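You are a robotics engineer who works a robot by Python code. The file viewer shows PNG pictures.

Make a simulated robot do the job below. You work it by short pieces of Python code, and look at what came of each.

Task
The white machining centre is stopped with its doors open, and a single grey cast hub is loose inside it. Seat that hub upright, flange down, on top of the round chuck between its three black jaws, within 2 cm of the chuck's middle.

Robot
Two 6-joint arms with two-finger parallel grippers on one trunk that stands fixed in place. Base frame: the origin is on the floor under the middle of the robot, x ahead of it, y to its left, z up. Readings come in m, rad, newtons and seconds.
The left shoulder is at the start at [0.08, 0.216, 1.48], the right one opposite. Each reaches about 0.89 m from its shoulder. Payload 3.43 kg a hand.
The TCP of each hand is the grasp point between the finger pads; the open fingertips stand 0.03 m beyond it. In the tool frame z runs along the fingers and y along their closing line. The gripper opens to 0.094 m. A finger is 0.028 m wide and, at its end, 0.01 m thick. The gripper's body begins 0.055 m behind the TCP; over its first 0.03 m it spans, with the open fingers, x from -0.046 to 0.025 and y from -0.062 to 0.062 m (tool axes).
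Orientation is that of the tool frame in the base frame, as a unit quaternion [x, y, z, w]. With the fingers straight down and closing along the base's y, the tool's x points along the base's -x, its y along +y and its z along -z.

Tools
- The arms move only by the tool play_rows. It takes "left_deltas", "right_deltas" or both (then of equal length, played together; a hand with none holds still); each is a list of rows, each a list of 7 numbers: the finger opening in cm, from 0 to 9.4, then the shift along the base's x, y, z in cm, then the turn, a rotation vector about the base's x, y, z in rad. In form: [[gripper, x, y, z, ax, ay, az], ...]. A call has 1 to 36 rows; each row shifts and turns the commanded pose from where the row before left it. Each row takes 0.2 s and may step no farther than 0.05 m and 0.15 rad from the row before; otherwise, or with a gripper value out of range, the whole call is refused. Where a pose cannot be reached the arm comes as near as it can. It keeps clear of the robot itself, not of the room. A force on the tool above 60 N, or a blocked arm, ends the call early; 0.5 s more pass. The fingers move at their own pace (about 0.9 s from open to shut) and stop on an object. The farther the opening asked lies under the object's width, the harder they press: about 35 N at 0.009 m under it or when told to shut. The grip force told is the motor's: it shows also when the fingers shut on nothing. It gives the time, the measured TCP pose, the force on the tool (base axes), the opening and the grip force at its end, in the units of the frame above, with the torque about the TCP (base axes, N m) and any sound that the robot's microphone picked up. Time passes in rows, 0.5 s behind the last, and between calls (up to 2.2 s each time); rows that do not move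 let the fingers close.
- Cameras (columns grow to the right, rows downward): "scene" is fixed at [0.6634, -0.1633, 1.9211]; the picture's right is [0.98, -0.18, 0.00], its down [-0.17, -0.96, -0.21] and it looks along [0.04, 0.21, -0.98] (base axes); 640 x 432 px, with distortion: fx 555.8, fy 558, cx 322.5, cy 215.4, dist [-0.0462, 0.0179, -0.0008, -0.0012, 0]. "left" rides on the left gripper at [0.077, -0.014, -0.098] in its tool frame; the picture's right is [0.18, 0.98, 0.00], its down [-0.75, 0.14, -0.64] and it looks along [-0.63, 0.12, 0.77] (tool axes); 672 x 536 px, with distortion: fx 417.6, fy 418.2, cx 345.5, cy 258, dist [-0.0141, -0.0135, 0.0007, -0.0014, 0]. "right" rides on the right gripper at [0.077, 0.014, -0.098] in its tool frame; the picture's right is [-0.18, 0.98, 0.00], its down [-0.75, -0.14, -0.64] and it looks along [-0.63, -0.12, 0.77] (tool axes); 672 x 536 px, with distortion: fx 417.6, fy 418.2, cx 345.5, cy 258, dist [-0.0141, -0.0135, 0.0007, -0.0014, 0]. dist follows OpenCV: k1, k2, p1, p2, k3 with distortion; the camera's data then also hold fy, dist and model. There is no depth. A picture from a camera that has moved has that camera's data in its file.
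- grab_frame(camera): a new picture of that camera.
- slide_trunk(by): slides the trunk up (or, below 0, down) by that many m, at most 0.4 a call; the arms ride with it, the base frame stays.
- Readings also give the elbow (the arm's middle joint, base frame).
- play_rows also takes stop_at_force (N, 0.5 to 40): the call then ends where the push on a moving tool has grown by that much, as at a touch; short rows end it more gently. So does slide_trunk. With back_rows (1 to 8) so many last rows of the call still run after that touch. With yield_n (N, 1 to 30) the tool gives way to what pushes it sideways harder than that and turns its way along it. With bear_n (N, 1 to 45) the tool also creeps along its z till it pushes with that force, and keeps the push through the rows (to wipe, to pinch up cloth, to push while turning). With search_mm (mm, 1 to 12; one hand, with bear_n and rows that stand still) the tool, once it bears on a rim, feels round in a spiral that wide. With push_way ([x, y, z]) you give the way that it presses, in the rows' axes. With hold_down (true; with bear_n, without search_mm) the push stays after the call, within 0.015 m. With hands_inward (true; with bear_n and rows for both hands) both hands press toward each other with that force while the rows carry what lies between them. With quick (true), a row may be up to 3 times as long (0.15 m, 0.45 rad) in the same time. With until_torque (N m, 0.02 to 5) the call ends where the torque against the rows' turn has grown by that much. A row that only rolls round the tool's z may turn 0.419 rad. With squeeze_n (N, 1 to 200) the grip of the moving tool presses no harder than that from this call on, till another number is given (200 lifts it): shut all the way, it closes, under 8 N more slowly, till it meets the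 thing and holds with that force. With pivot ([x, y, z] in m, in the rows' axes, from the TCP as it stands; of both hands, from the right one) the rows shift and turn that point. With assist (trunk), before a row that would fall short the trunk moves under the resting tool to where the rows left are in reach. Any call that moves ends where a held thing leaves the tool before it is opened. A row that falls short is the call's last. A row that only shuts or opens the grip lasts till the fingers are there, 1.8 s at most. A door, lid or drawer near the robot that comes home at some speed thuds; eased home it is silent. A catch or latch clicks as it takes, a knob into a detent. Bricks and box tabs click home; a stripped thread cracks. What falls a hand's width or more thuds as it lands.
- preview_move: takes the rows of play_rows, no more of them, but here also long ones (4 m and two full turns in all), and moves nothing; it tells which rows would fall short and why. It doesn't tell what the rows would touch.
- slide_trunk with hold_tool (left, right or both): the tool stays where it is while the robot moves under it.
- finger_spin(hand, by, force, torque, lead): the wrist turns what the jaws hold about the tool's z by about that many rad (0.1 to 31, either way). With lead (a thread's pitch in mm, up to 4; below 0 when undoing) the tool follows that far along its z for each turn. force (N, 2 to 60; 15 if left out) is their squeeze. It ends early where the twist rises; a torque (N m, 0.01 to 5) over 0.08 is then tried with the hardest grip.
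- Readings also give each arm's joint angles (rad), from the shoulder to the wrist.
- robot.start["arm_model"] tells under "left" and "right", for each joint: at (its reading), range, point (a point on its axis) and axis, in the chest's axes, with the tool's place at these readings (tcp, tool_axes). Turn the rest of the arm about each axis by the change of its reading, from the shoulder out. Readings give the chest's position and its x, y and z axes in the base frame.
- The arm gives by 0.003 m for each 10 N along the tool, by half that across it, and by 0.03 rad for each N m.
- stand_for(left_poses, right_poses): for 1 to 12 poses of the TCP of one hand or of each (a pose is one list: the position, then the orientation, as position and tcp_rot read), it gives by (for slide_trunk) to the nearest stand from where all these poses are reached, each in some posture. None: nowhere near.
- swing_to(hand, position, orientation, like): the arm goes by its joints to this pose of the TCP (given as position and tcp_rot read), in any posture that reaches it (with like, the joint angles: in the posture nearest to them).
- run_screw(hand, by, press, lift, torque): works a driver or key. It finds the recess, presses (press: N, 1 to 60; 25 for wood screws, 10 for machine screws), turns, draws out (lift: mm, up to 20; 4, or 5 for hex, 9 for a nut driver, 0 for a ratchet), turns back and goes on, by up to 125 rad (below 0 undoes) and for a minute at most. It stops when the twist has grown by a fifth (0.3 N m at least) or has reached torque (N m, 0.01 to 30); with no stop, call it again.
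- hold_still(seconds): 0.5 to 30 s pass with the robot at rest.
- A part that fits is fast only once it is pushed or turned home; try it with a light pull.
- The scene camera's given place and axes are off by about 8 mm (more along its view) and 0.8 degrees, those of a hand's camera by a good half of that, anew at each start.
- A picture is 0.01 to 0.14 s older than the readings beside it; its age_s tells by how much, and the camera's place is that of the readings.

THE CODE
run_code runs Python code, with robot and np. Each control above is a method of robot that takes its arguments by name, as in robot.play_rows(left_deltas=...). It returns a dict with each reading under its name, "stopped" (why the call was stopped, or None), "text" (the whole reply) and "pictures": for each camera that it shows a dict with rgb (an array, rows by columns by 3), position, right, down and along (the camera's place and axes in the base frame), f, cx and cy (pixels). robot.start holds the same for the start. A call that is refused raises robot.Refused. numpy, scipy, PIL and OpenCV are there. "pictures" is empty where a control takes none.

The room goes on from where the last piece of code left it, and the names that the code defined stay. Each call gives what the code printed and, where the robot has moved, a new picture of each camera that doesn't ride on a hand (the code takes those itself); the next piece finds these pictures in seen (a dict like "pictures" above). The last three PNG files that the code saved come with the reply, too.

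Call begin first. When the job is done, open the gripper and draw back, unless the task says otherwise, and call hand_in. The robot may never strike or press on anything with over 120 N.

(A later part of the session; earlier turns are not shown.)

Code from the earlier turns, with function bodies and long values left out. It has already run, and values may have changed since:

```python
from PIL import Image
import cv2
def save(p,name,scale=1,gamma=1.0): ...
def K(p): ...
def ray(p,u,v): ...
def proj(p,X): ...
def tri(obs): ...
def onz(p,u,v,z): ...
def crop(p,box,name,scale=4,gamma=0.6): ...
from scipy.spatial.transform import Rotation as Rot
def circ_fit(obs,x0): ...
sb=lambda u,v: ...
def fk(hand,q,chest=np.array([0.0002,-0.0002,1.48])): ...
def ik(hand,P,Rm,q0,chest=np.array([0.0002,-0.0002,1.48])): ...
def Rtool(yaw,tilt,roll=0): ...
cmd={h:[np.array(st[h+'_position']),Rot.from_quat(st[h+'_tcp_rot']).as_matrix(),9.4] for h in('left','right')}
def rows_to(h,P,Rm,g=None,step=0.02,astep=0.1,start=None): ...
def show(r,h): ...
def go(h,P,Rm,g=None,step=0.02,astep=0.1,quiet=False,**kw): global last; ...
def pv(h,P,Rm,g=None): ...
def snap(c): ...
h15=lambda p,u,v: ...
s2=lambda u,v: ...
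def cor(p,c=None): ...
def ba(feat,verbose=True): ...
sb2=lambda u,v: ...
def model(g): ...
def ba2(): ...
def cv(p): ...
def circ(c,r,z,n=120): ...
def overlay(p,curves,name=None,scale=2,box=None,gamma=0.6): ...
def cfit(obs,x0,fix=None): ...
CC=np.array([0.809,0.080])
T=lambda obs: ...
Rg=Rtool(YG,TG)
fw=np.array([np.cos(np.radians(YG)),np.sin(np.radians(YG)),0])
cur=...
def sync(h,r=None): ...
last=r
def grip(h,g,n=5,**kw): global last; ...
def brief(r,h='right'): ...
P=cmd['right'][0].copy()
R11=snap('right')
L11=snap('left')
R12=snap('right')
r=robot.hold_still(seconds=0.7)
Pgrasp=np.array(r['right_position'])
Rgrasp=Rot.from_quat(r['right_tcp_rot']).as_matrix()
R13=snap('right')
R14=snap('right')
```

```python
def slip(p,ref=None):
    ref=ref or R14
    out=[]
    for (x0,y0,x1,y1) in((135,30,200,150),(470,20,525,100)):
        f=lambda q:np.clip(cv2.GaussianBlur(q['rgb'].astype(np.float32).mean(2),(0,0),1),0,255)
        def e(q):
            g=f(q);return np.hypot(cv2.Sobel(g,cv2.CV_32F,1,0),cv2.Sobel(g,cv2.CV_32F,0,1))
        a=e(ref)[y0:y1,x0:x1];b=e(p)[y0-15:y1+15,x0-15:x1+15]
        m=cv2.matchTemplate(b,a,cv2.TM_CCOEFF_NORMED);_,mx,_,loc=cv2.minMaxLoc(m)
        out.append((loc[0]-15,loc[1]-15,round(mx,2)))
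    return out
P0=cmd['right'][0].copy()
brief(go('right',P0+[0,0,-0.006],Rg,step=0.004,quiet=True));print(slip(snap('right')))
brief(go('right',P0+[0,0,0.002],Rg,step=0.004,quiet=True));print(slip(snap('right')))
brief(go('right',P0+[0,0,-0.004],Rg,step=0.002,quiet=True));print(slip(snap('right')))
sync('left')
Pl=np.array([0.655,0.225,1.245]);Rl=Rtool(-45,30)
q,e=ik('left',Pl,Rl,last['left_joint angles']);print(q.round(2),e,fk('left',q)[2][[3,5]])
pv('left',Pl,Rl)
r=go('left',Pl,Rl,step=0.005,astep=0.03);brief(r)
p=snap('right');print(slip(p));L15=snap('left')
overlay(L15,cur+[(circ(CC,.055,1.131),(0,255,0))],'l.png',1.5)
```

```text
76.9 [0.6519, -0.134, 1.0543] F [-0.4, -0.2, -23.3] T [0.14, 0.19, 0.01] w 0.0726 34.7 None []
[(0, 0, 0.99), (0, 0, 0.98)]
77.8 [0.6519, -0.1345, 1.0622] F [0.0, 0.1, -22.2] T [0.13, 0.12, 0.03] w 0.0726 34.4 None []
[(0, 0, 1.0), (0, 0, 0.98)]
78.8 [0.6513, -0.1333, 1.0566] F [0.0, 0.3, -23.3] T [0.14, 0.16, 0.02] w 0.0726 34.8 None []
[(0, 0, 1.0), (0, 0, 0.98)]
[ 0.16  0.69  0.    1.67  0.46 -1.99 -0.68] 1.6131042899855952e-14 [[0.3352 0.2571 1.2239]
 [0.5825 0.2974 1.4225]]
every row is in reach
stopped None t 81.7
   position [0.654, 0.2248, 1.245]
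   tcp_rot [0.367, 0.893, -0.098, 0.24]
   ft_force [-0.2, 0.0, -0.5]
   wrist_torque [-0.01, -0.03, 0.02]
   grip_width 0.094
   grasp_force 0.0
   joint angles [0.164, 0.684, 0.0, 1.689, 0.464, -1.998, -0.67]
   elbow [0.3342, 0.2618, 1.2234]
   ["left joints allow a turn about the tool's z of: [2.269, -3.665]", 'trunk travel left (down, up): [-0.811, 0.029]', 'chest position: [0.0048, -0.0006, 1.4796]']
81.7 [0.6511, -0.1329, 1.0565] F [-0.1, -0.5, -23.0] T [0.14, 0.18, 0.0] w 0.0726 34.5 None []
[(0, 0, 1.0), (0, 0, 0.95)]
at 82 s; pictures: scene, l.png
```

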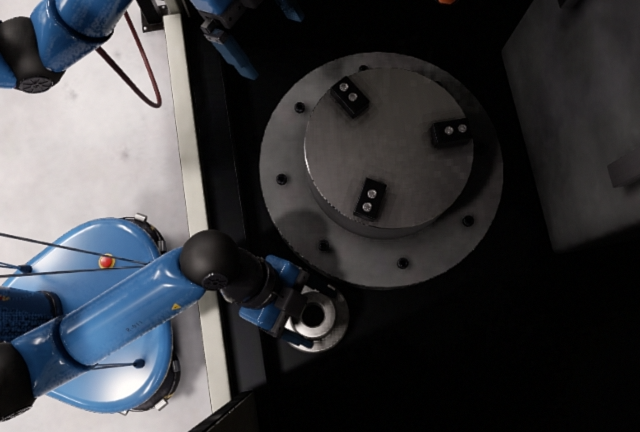

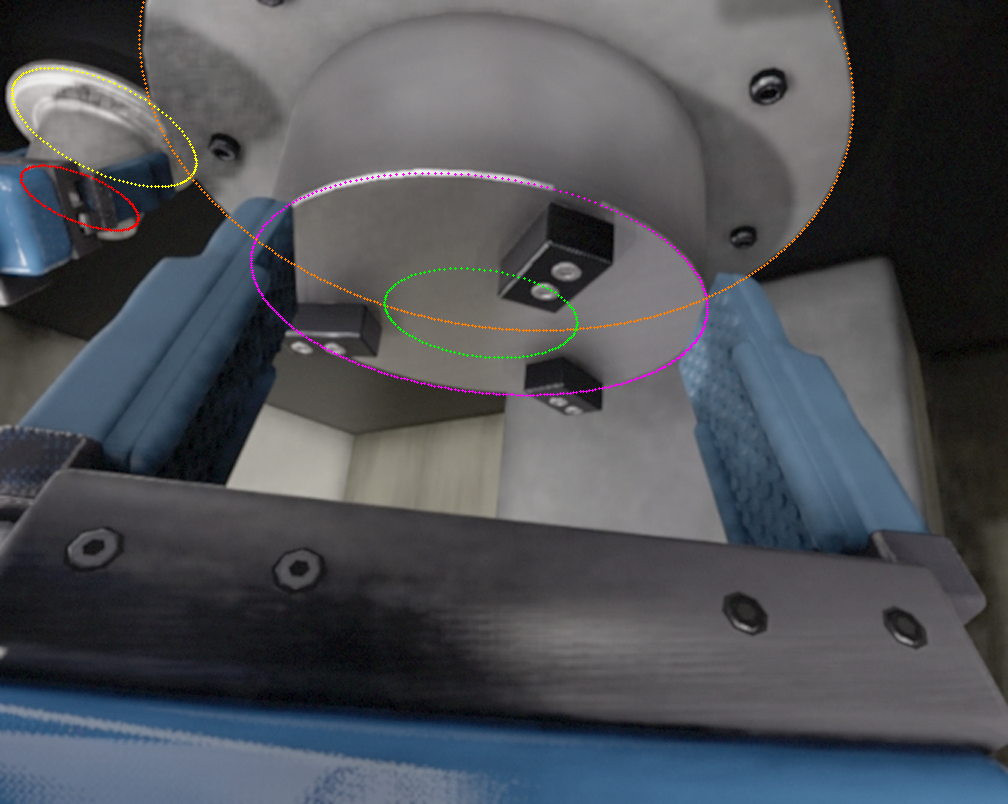

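```python
def smooth(h,P,Rm,n=36,**kw):
    global last
    p0,R0_,g=cmd[h];d=np.array(P)-p0;rv=Rot.from_matrix(Rm@R0_.T).as_rotvec()
    w=np.minimum(1,np.minimum(np.arange(1,n+1),np.arange(n,0,-1))/6.);w/=w.sum()
    rows=[[float(x) for x in (g,*(d*k*100),*(rv*k))] for k in w]
    t=robot.preview_move(**{h+'_deltas':rows})['text']
    assert 'every row is in reach' in t,t
    r=robot.play_rows(**{h+'_deltas':rows},**kw);last=r
    if r['stopped'] is None and 'out of reach' not in r['text']: cmd[h]=[np.array(P,float),Rm,g]
    else: sync(h)
    return r
print(cmd['right'][0])
q=last['right_joint angles']
Pa=np.array([0.651,-0.135,1.228]);Pb=np.array([0.8016,0.077,1.228])
for s_ in np.linspace(0,1,6):
    q,e=ik('right',Pa+(Pb-Pa)*s_,Rtool(-35+57*s_,40),q);print(q.round(2),round(e,4),fk('right',q)[2][[3,5]].round(3).tolist())
for z in(1.11,1.17,1.228):
    r=smooth('right',[0.651,-0.135,z],Rg,30);brief(r);p=snap('right');s_=slip(p);print(s_)
    if r['right_ft_force'][2]>-18 or r['stopped'] or max(abs(s_[0][1]),abs(s_[0][0]))>2: break
show(r,'right')
overlay(p,[],'r.png',1.5);overlay(snap('left'),cur[2:],'l.png',1.5)
```

```text
[ 0.6525 -0.1345  1.0545]
[-0.33  0.58  0.    1.73 -0.56 -1.81  0.66] 0.0 [[0.298, -0.142, 1.198], [0.543, -0.059, 1.385]]
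[-0.35  0.63  0.    1.63 -0.46 -1.71  0.57] 0.0 [[0.309, -0.132, 1.21], [0.56, -0.04, 1.385]]
[-0.37  0.7   0.    1.51 -0.36 -1.59  0.46] 0.0 [[0.323, -0.122, 1.226], [0.582, -0.022, 1.385]]
[-0.38  0.78  0.    1.35 -0.25 -1.47  0.33] 0.0 [[0.341, -0.112, 1.248], [0.61, -0.006, 1.385]]
[-0.38  0.89  0.    1.14 -0.13 -1.34  0.18] 0.0 [[0.362, -0.102, 1.28], [0.642, 0.01, 1.385]]
[-0.39  1.05  0.    0.81 -0.   -1.16  0.  ] 0.0 [[0.387, -0.091, 1.331], [0.679, 0.028, 1.385]]
87.9 [0.65, -0.1327, 1.1115] F [-0.1, -0.9, -23.4] T [0.15, 0.17, 0.03] w 0.0726 35.3 None []
[(0, 0, 0.99), (0, -1, 0.78)]
94.2 [0.6508, -0.1335, 1.1714] F [0.1, 0.5, -22.7] T [0.16, 0.16, 0.03] w 0.0726 34.7 None []
[(0, 0, 0.98), (0, 0, 0.74)]
100.3 [0.6502, -0.1332, 1.2301] F [0.4, 0.5, -22.7] T [0.17, 0.18, 0.01] w 0.0726 35.3 None []
[(0, 0, 0.8), (0, 0, 0.89)]
stopped None t 100.3
   position [0.6502, -0.1332, 1.2301]
   tcp_rot [0.284, 0.896, -0.105, 0.326]
   ft_force [0.4, 0.5, -22.7]
   wrist_torque [0.17, 0.18, 0.01]
   grip_width 0.0726
   grasp_force 35.3
   joint angles [-0.335, 0.581, 0.0, 1.745, -0.572, -1.826, 0.656]
   elbow [0.2953, -0.1376, 1.196]
   ["right joints allow a turn about the tool's z of: [2.269, -3.665]", 'trunk travel left (down, up): [-0.811, 0.029]', 'chest position: [0.0048, -0.0008, 1.4796]']
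at 100 s; pictures: scene, r.png, l.png
```

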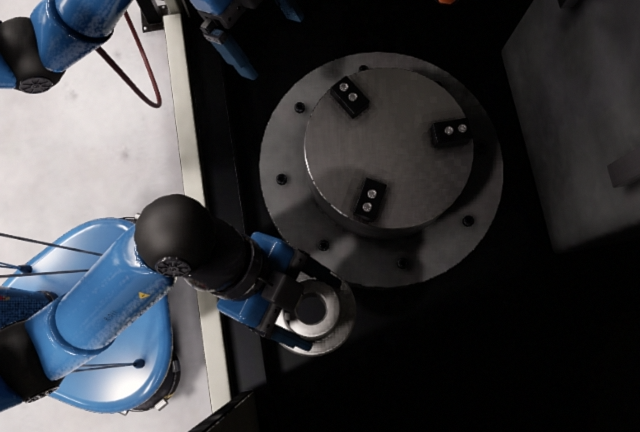

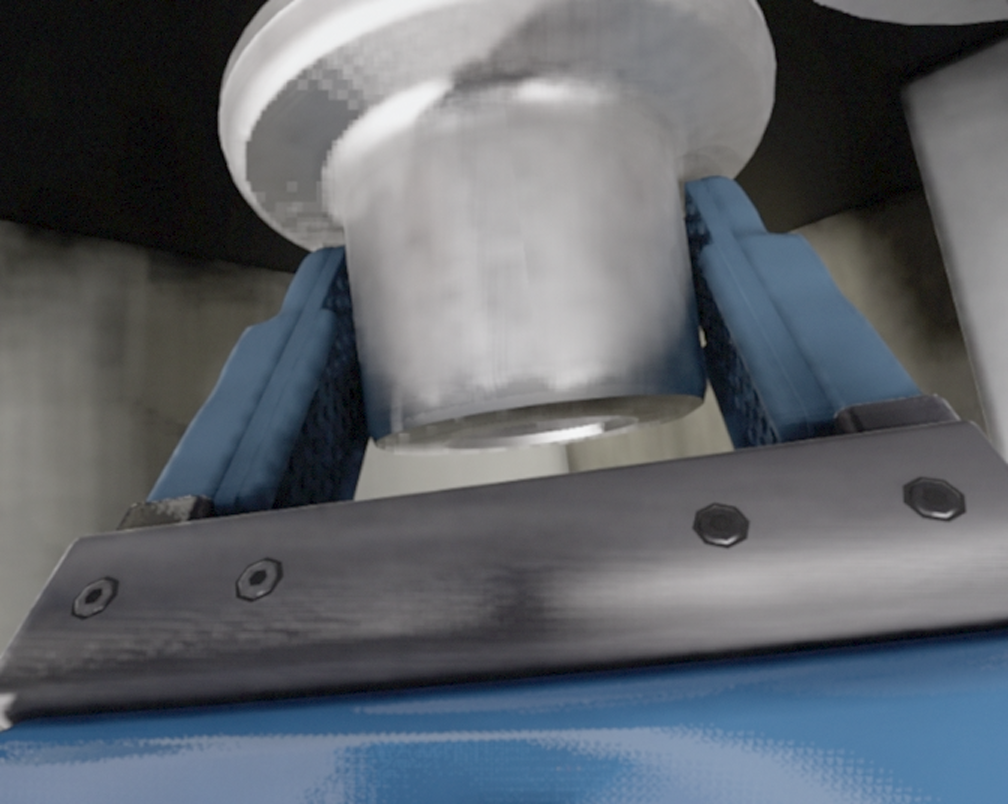

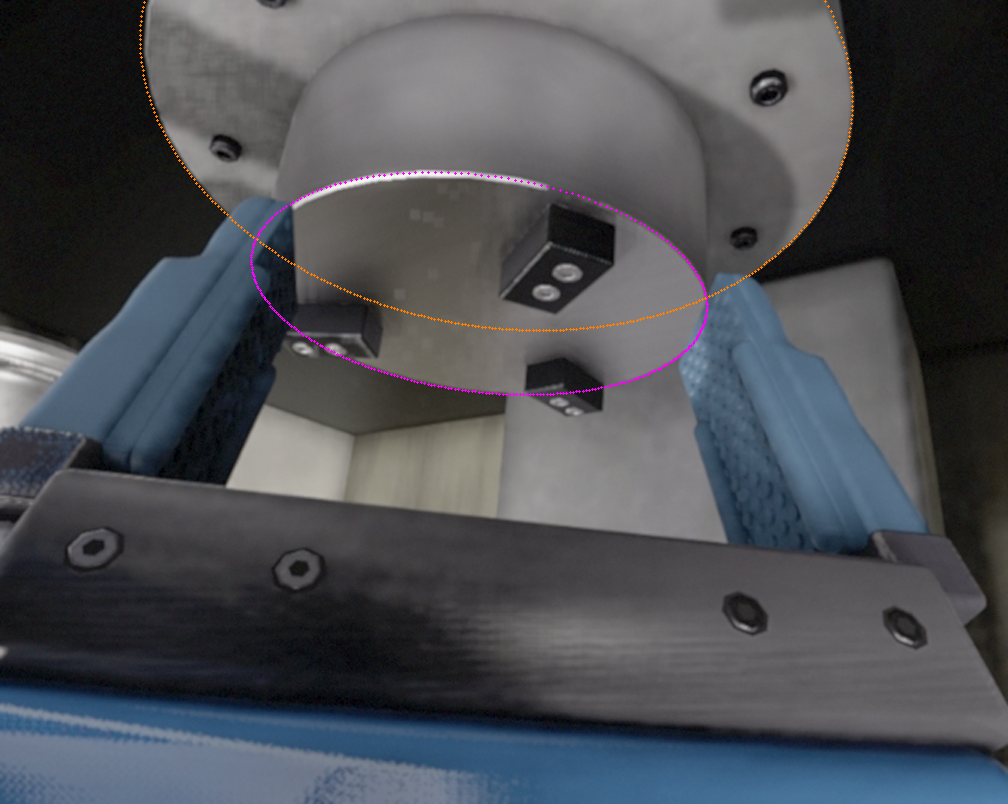

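```python
YP=22;fwp=np.array([np.cos(np.radians(YP)),np.sin(np.radians(YP)),0])
Pa=cmd['right'][0].copy();Pb=np.array([*CC,1.228])-0.009*fwp
for f_ in(1/3,2/3,1):
    r=smooth('right',Pa+(Pb-Pa)*f_,Rtool(-35+57*f_,40),36);brief(r);p=snap('right');s_=slip(p);print(s_)
    if r['right_ft_force'][2]>-18 or r['stopped'] or abs(r['right_grip_width']-0.0726)>0.0005: break
r=robot.hold_still(seconds=1);show(r,'right');print(Pb)
def hubcur(r):
    P=np.array(r['right_position']);Rm=Rot.from_quat(r['right_tcp_rot']).as_matrix()
    Tm=lambda X:(X-Pgrasp)@Rgrasp@Rm.T+P
    H2=Pgrasp[:2]+0.009*fw[:2]
    print('hub base',Tm(np.array([[*H2,0.997]])),'axis',Rm@Rgrasp.T@[0,0,1])
    return [(Tm(circ(H2,.033,1.063)),(255,0,0)),(Tm(circ(H2,.055,1.008)),(255,255,0)),(Tm(circ(H2,.055,0.997)),(0,255,255))]
cc=hubcur(r)+[(circ(CC,.125,1.131,300),(255,0,255)),(circ(CC,.064,1.152),(0,255,0))]
R16=snap('right');L16=snap('left');S16=snap('scene')
overlay(R16,cc,'r.png',1.5);overlay(L16,cc,'l.png',4,(160,90,490,350));overlay(S16,cc,'s.png',5,(270,40,500,260))
```

```text
108.5 [0.6993, -0.0627, 1.2298] F [-0.5, -0.3, -22.1] T [0.07, 0.19, 0.0] w 0.0726 34.9 None []
[(-1, -1, 0.96), (1, 0, 0.66)]
116.7 [0.7488, 0.0095, 1.2304] F [0.7, 0.1, -21.1] T [-0.02, 0.22, 0.03] w 0.0726 35.0 None []
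[(-1, -1, 0.96), (-2, 5, 0.39)]
124.6 [0.7972, 0.0809, 1.2291] F [0.3, 0.7, -23.1] T [-0.05, 0.18, 0.01] w 0.0726 34.8 None []
[(-1, -1, 0.45), (1, -2, 0.82)]
stopped None t 125.6
   position [0.7974, 0.0811, 1.2293]
   tcp_rot [-0.178, 0.924, 0.064, 0.332]
   ft_force [0.3, 0.1, -22.7]
   wrist_torque [-0.09, 0.17, 0.0]
   grip_width 0.0726
   grasp_force 34.9
   joint angles [-0.396, 1.025, 0.0, 0.873, -0.014, -1.204, 0.016]
   elbow [0.3862, -0.0879, 1.3215]
   ['trunk travel left (down, up): [-0.811, 0.029]', 'chest position: [0.0056, 0.0002, 1.479]']
[0.8007 0.0766 1.228 ]
hub base [[0.8054 0.0843 1.1796]] axis [0.0071 0.0034 1.    ]
at 126 s; pictures: scene, r.png, l.png, s.png
```

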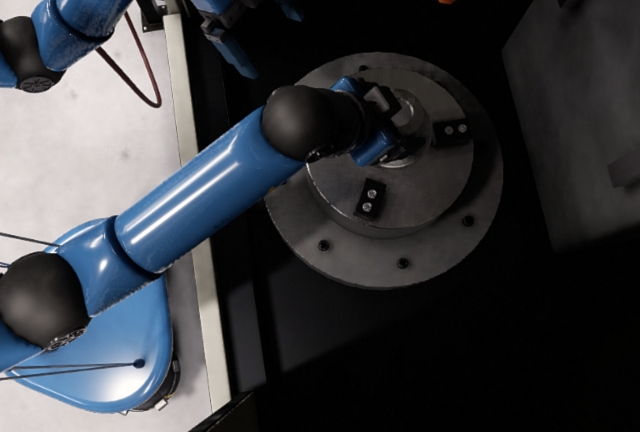

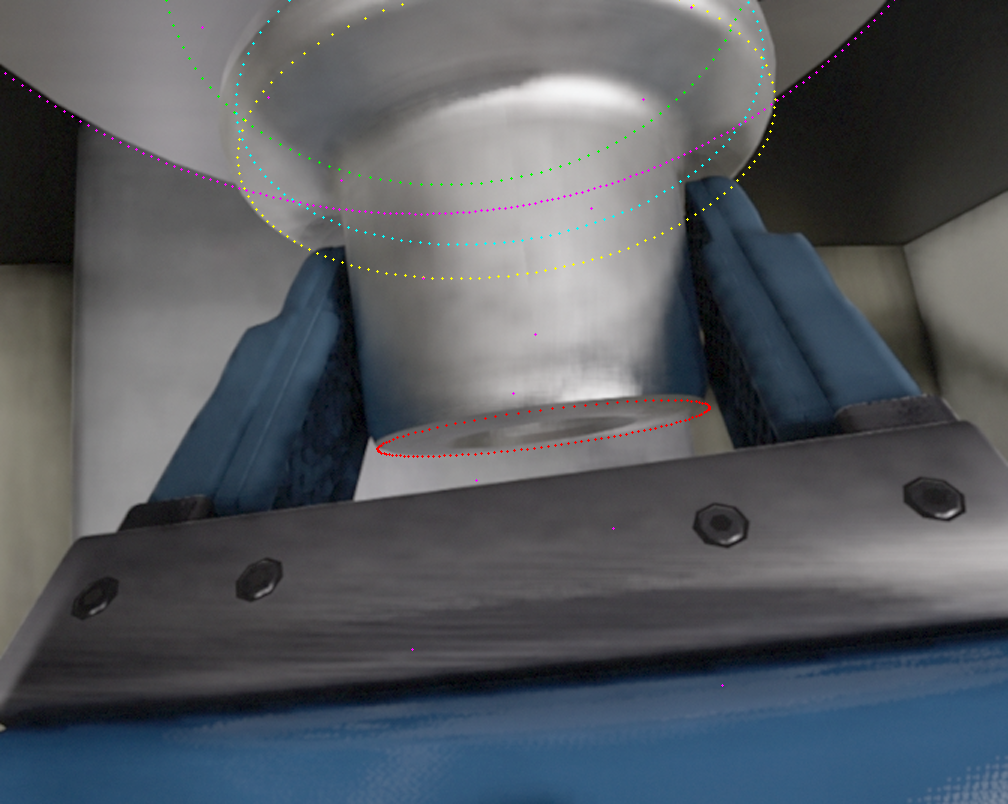

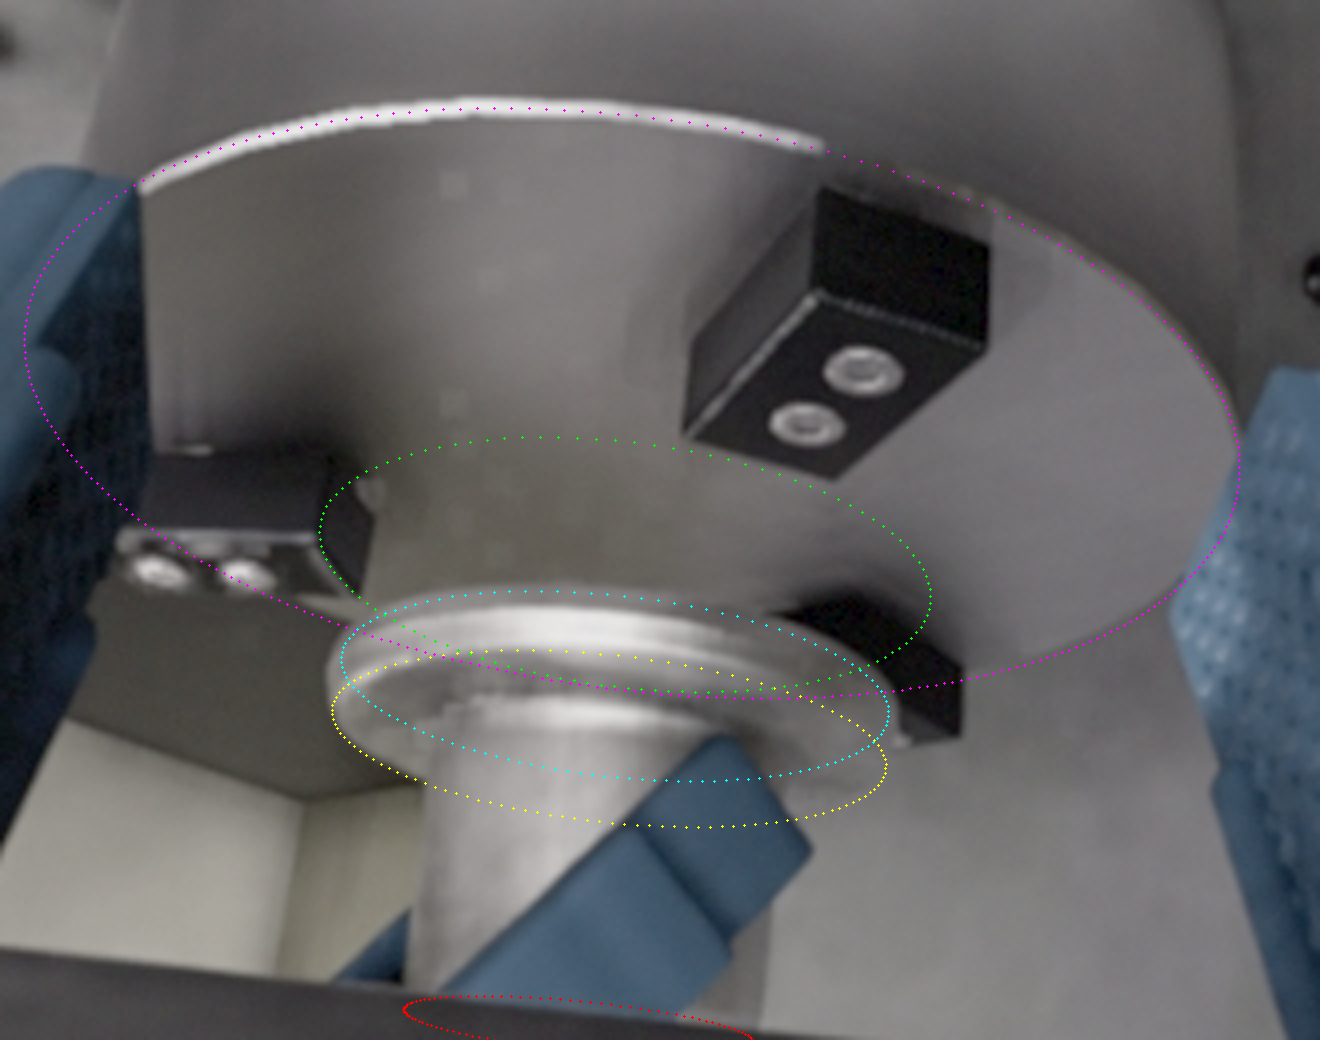

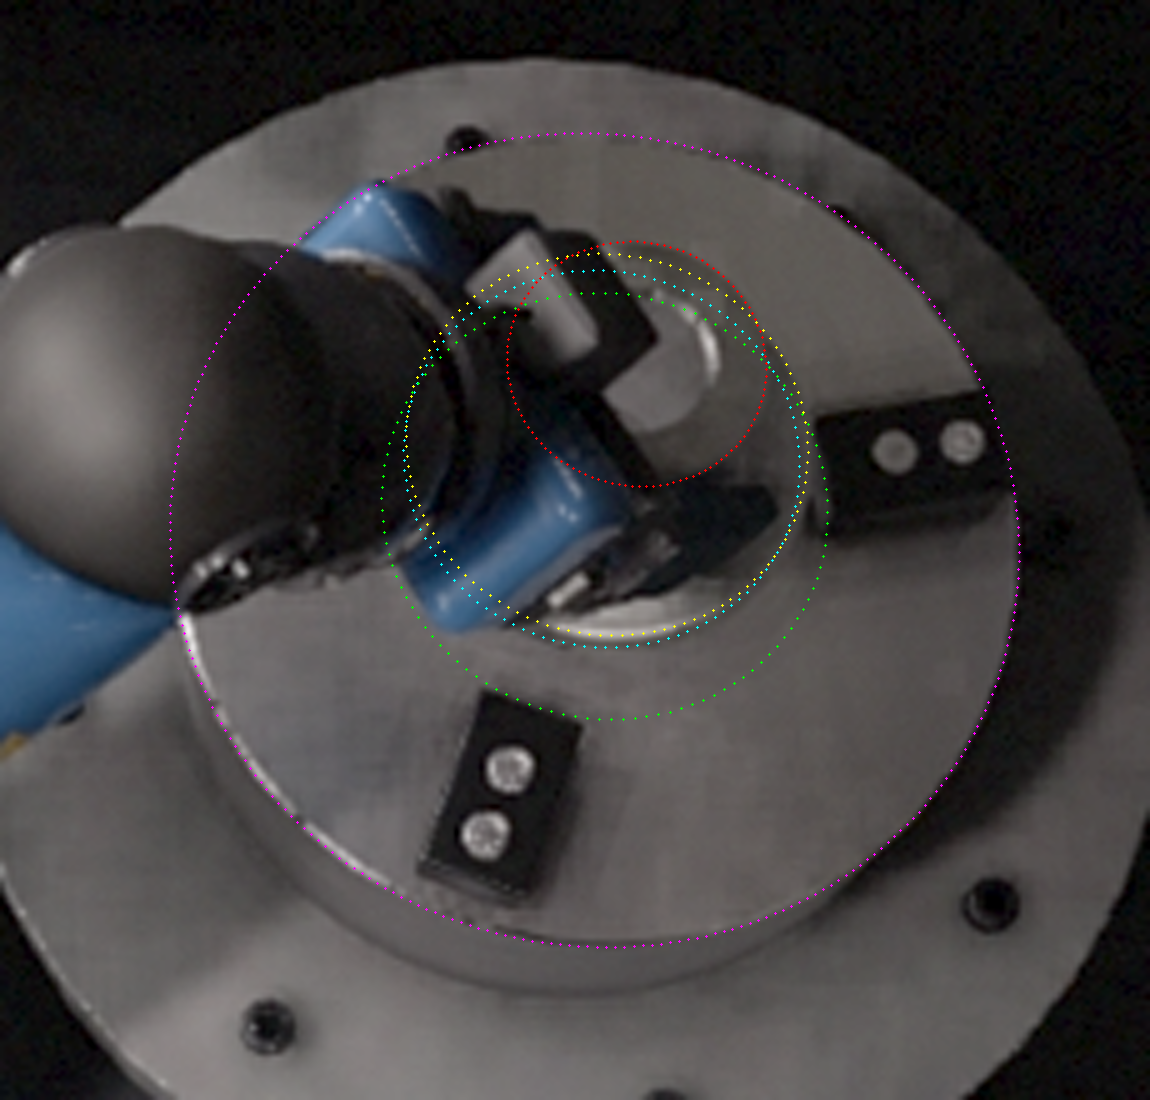

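```python
Rp=cmd['right'][1]
r=smooth('right',cmd['right'][0]+[0.0036,-0.0043,-0.021],Rp,20);brief(r)
r=robot.hold_still(seconds=1);brief(r)
cc=hubcur(r)+[(circ(CC,.125,1.131,300),(255,0,255)),(circ(CC,.064,1.152),(0,255,0))]
L17=snap('left');S17=snap('scene');print(slip(snap('right')))
overlay(L17,cc,'l.png',4,(160,90,490,350));overlay(S17,cc,'s.png',5,(270,40,500,260))
```

```text
130.0 [0.8021, 0.076, 1.208] F [0.7, -0.5, -22.7] T [-0.06, 0.2, 0.03] w 0.0726 34.3 None []
131.0 [0.802, 0.076, 1.2081] F [-0.1, 0.9, -22.5] T [-0.05, 0.17, -0.01] w 0.0726 35.4 None []
hub base [[0.81   0.0792 1.1584]] axis [0.0071 0.0034 1.    ]
[(-1, -2, 0.33), (1, -2, 0.8)]
at 131 s; pictures: scene, l.png, s.png
```

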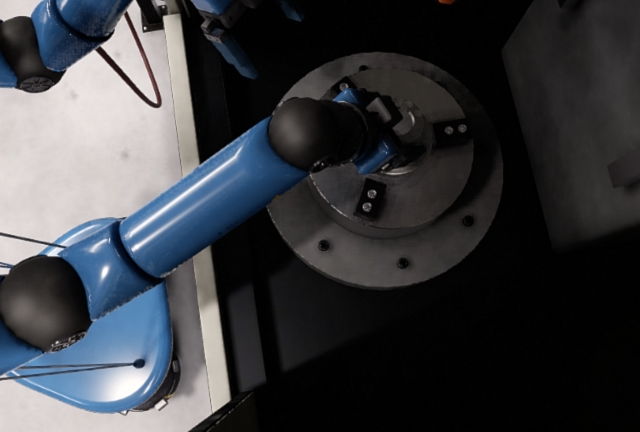

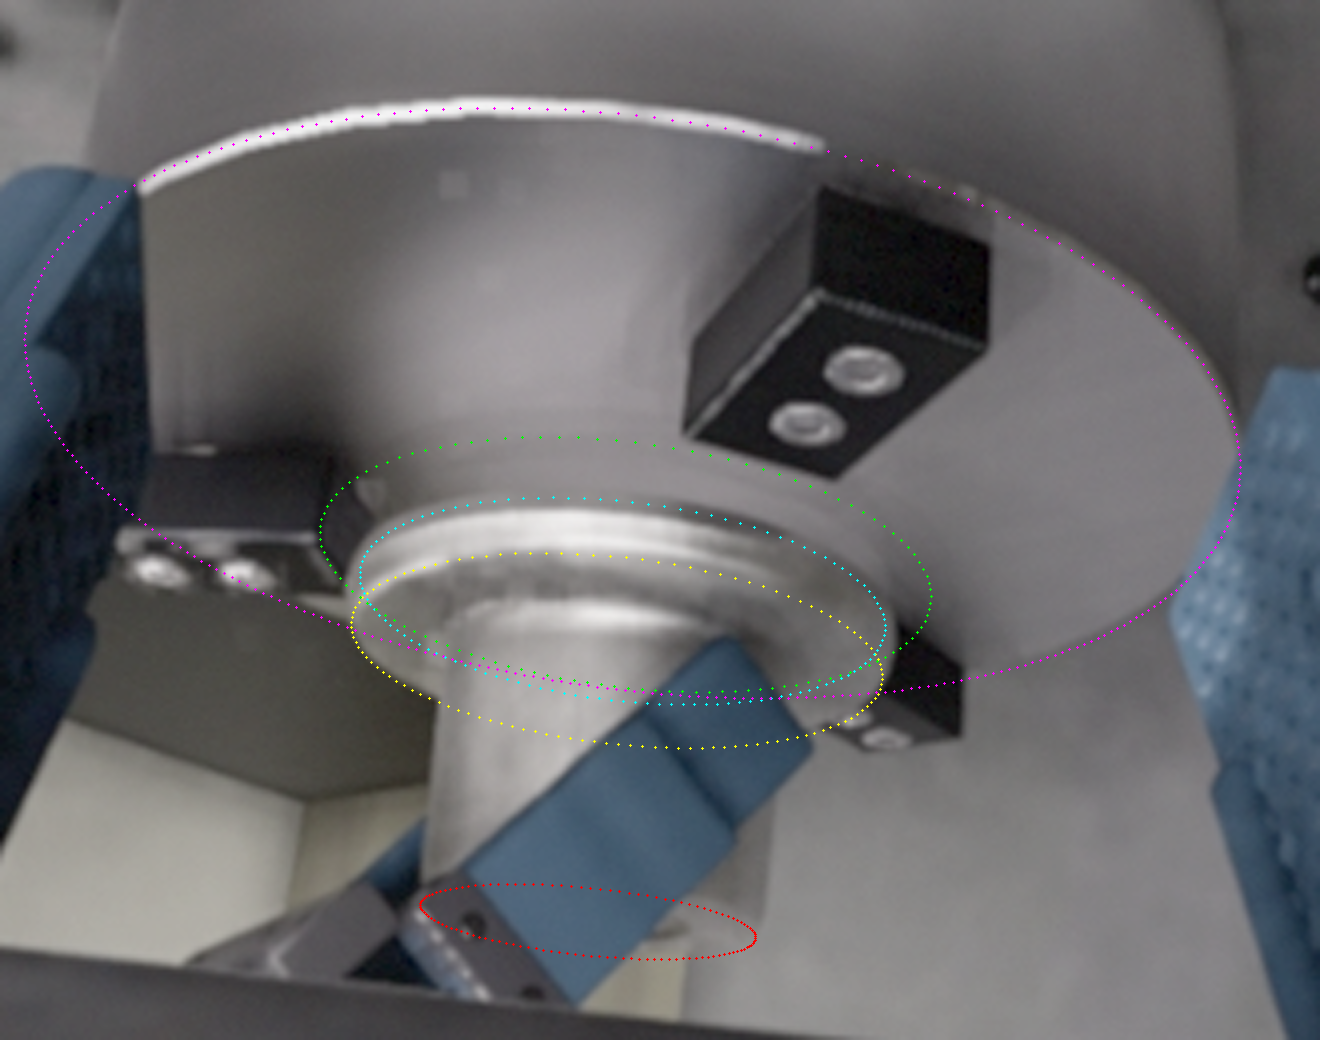

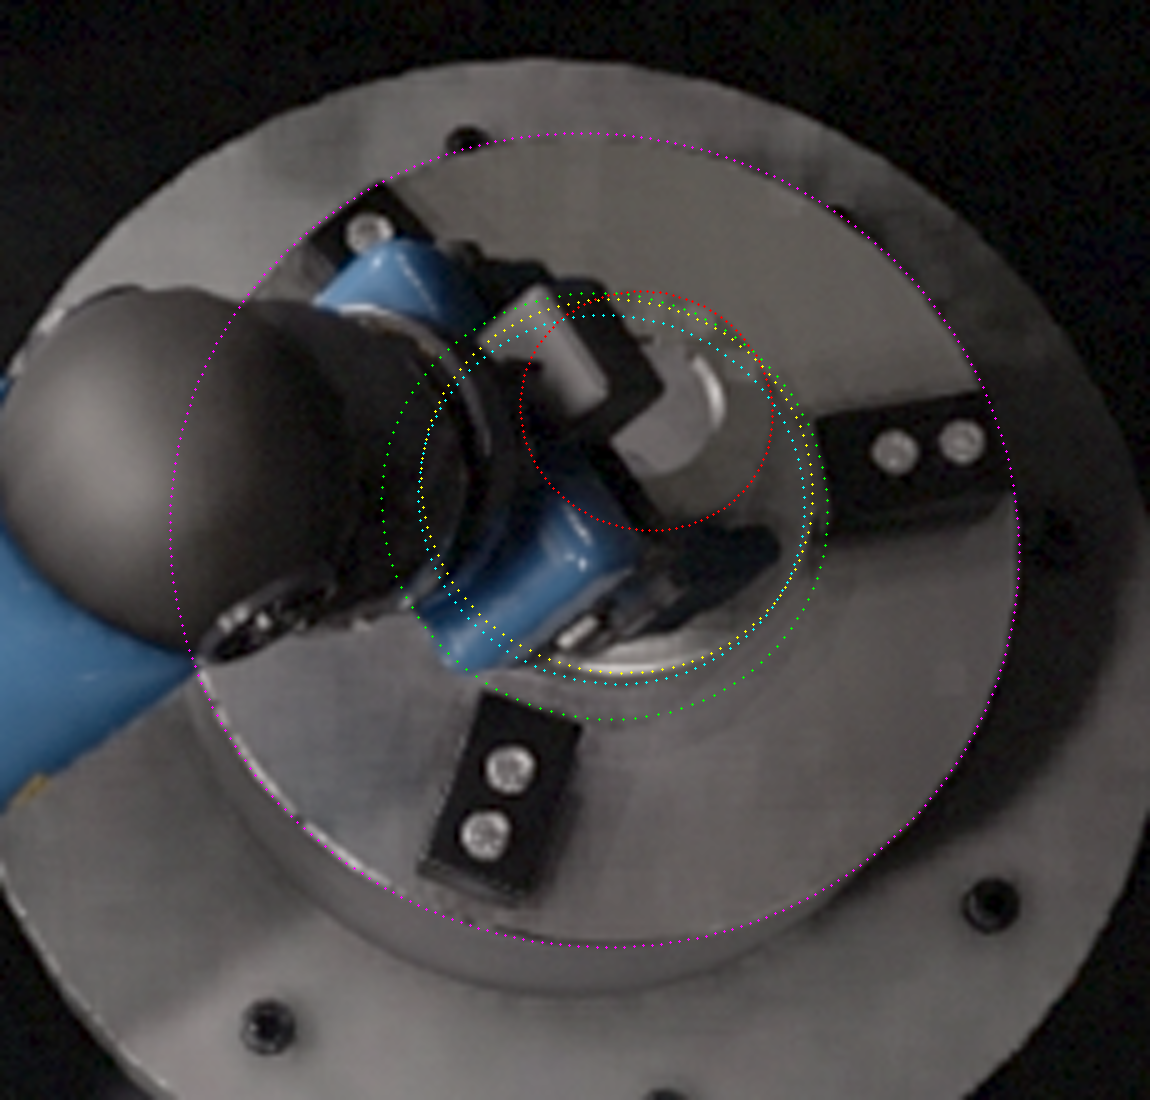

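```python
r=go('right',cmd['right'][0]+[-0.0008,0.0006,-0.033],Rp,step=0.001,stop_at_force=10,quiet=True)
r=robot.hold_still(seconds=1);brief(r);hubcur(r)
cc=hubcur(r)+[(circ(CC,.125,1.131,300),(255,0,255)),(circ(CC,.064,1.152),(0,255,0))]
L18=snap('left');overlay(L18,cc,'l.png',4,(160,90,490,350))
```

```text
stopped stopped in row 30 (right hand): the force on the tool changed by as much as was asked; the commanded pose now lies on the row's line, as far along as the tool got t 137.4
   position [0.8006, 0.0752, 1.1865]
   tcp_rot [-0.176, 0.923, 0.065, 0.335]
   ft_force [-0.6, -0.7, -16.0]
   wrist_torque [0.02, 0.22, -0.08]
   grip_width 0.0726
   grasp_force 34.8
   joint angles [-0.386, 0.998, 0.0, 0.789, -0.005, -1.089, 0.009]
   elbow [0.3833, -0.0949, 1.3156]
   ["right joints allow a turn about the tool's z of: [2.967, -2.967]", 'trunk travel left (down, up): [-0.811, 0.029]', 'chest position: [0.0031, -0.0003, 1.4805]', "stopped in row 30 (right hand): the force on the tool changed by as much as was asked; the commanded pose now lies on the row's line, as far along as the tool got"]
138.4 [0.8006, 0.0752, 1.1865] F [-1.8, -0.7, -17.3] T [0.11, 0.13, 0.03] w 0.0726 35.1 None []
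hub base [[0.8089 0.0786 1.1369]] axis [ 0.0013 -0.0003  1.    ]
hub base [[0.8089 0.0786 1.1369]] axis [ 0.0013 -0.0003  1.    ]
at 138 s; pictures: scene, l.png
```

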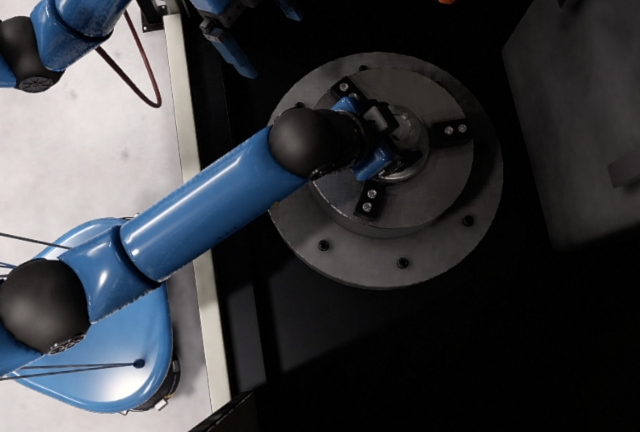

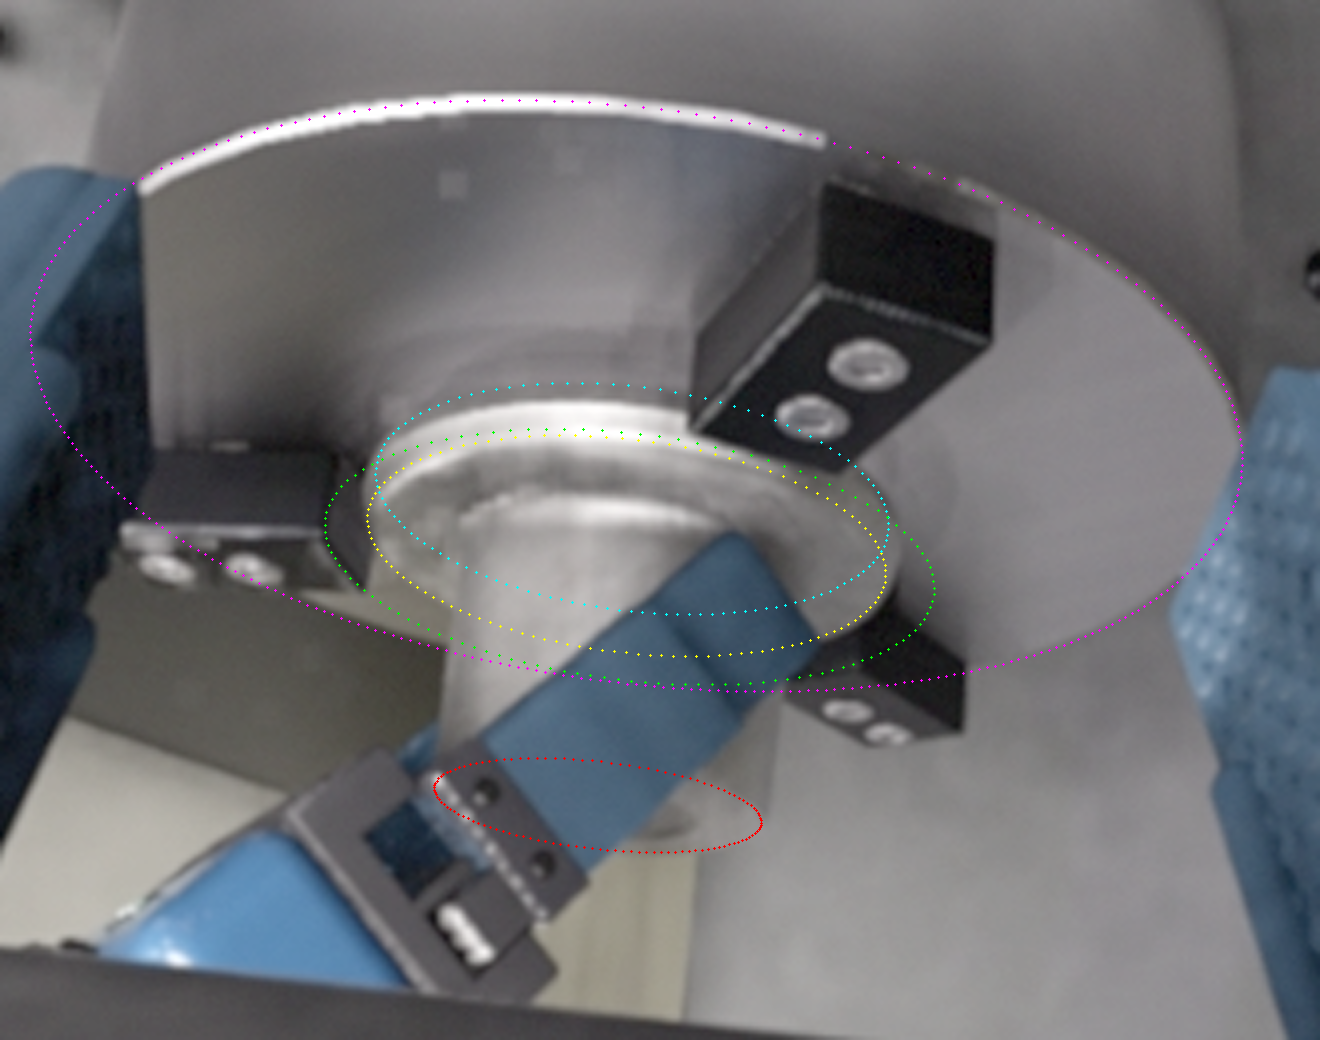

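```python
for i in range(12):
    go('right',cmd['right'][0]+[0,0,-0.001],cmd['right'][1],quiet=True)
    r=robot.hold_still(seconds=0.6);brief(r)
    if r['right_ft_force'][2]>-3: break
cc=hubcur(r)
L19=snap('left');overlay(L19,[],'l.png',4,(160,90,490,350));R19=snap('right');overlay(R19,[],'r.png',1.5)
```

```text
139.3 [0.8007, 0.0752, 1.1865] F [0.6, -0.8, -15.0] T [0.09, 0.14, 0.03] w 0.0726 35.1 None []
140.3 [0.8007, 0.0752, 1.1865] F [1.8, 1.0, -11.6] T [0.01, 0.22, 0.01] w 0.0726 34.8 None []
141.3 [0.8007, 0.0752, 1.1865] F [4.1, 0.6, -9.0] T [0.05, 0.22, 0.04] w 0.0726 34.9 None []
142.3 [0.8007, 0.0752, 1.1865] F [3.3, 0.0, -7.2] T [0.02, 0.2, 0.04] w 0.0726 35.1 None []
143.3 [0.8007, 0.0752, 1.1865] F [2.5, 0.5, -5.7] T [0.02, 0.21, -0.01] w 0.0726 34.8 None []
144.3 [0.8007, 0.0752, 1.1865] F [3.4, 0.3, -4.4] T [0.06, 0.26, 0.03] w 0.0726 34.5 None []
145.3 [0.8007, 0.0752, 1.1865] F [3.3, -0.6, -3.4] T [0.07, 0.16, 0.07] w 0.0726 35.3 None []
146.3 [0.8007, 0.0752, 1.1865] F [3.9, 0.2, -2.6] T [0.08, 0.2, 0.03] w 0.0726 34.9 None []
hub base [[0.8093 0.0787 1.1369]] axis [-0.0045 -0.0034  1.    ]
at 146 s; pictures: scene, l.png, r.png
```

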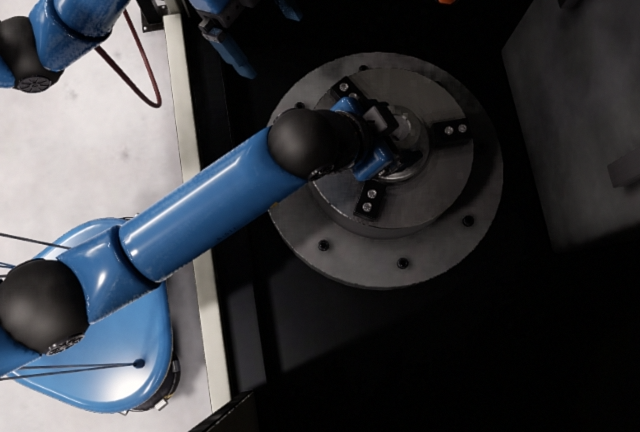

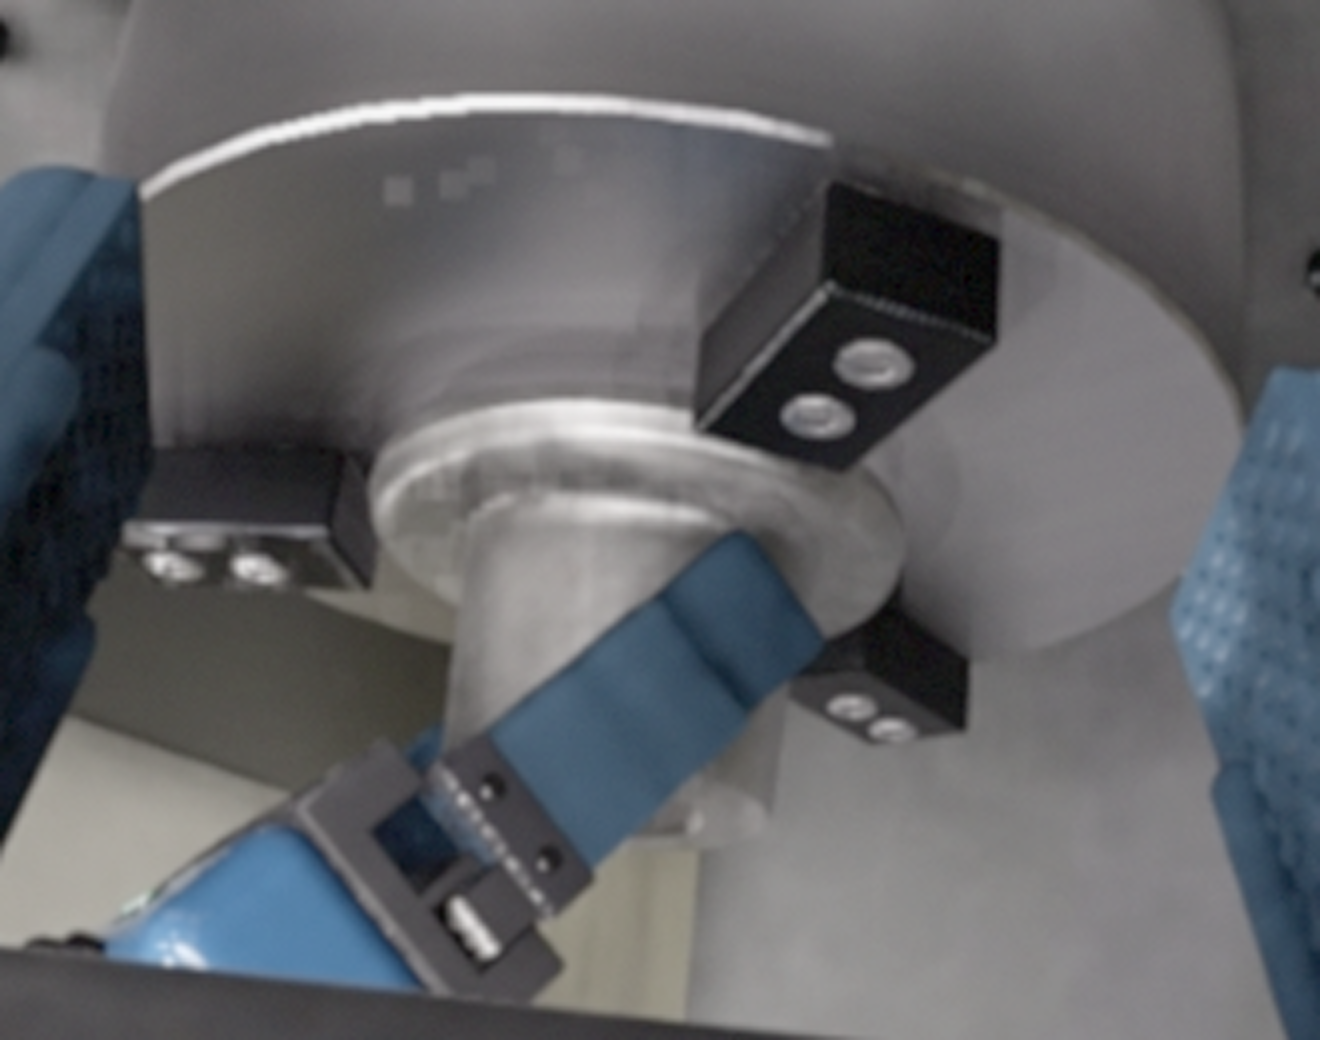

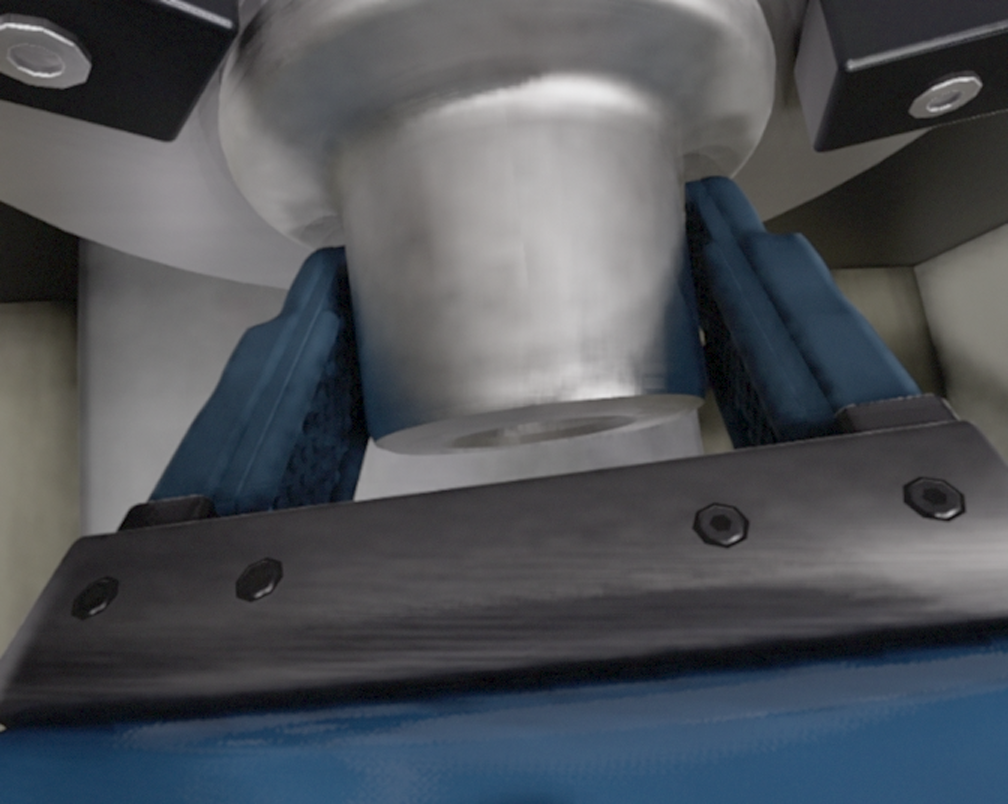

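```python
r=grip('right',8.6,6);brief(r);sync('right')
Rp=cmd['right'][1]
r=go('right',cmd['right'][0]+[0,0,0.02]-0.004*fwp,Rp,step=0.003,stop_at_force=5,quiet=True);brief(r)
if not r['stopped']:
    r=go('right',cmd['right'][0]+[0,0,0.05]-0.03*fwp,Rp,g=9.4,step=0.005,stop_at_force=5,quiet=True);brief(r)
if not r['stopped']:
    Pr=np.array([0.655,-0.02,1.25]);pv('right',Pr,Rtool(25,30))
    r=go('right',Pr,Rtool(25,30),step=0.01,quiet=True);brief(r)
robot.hold_still(seconds=2)
R20=snap('right');L20=snap('left');S20=snap('scene')
overlay(R20,[],'r.png',1.5);overlay(L20,[],'l.png',1.5);overlay(S20,[],'s.png',5,(270,40,500,260))
```

```text
149.9 [0.7988, 0.0741, 1.1841] F [-0.6, 1.0, -0.6] T [-0.01, 0.04, 0.0] w 0.0859 0.0 None []
151.6 [0.7984, 0.0735, 1.1959] F [0.2, 0.2, 0.2] T [-0.04, 0.02, -0.03] w 0.0859 0.0 None []
154.4 [0.771, 0.0629, 1.2466] F [1.5, 0.6, 0.4] T [-0.02, 0.02, 0.03] w 0.0941 0.0 None []
every row is in reach
157.8 [0.6588, -0.0172, 1.2418] F [0.5, 0.4, -0.5] T [-0.01, 0.0, -0.02] w 0.0941 0.0 None []
at 160 s; pictures: scene, r.png, l.png, s.png
```

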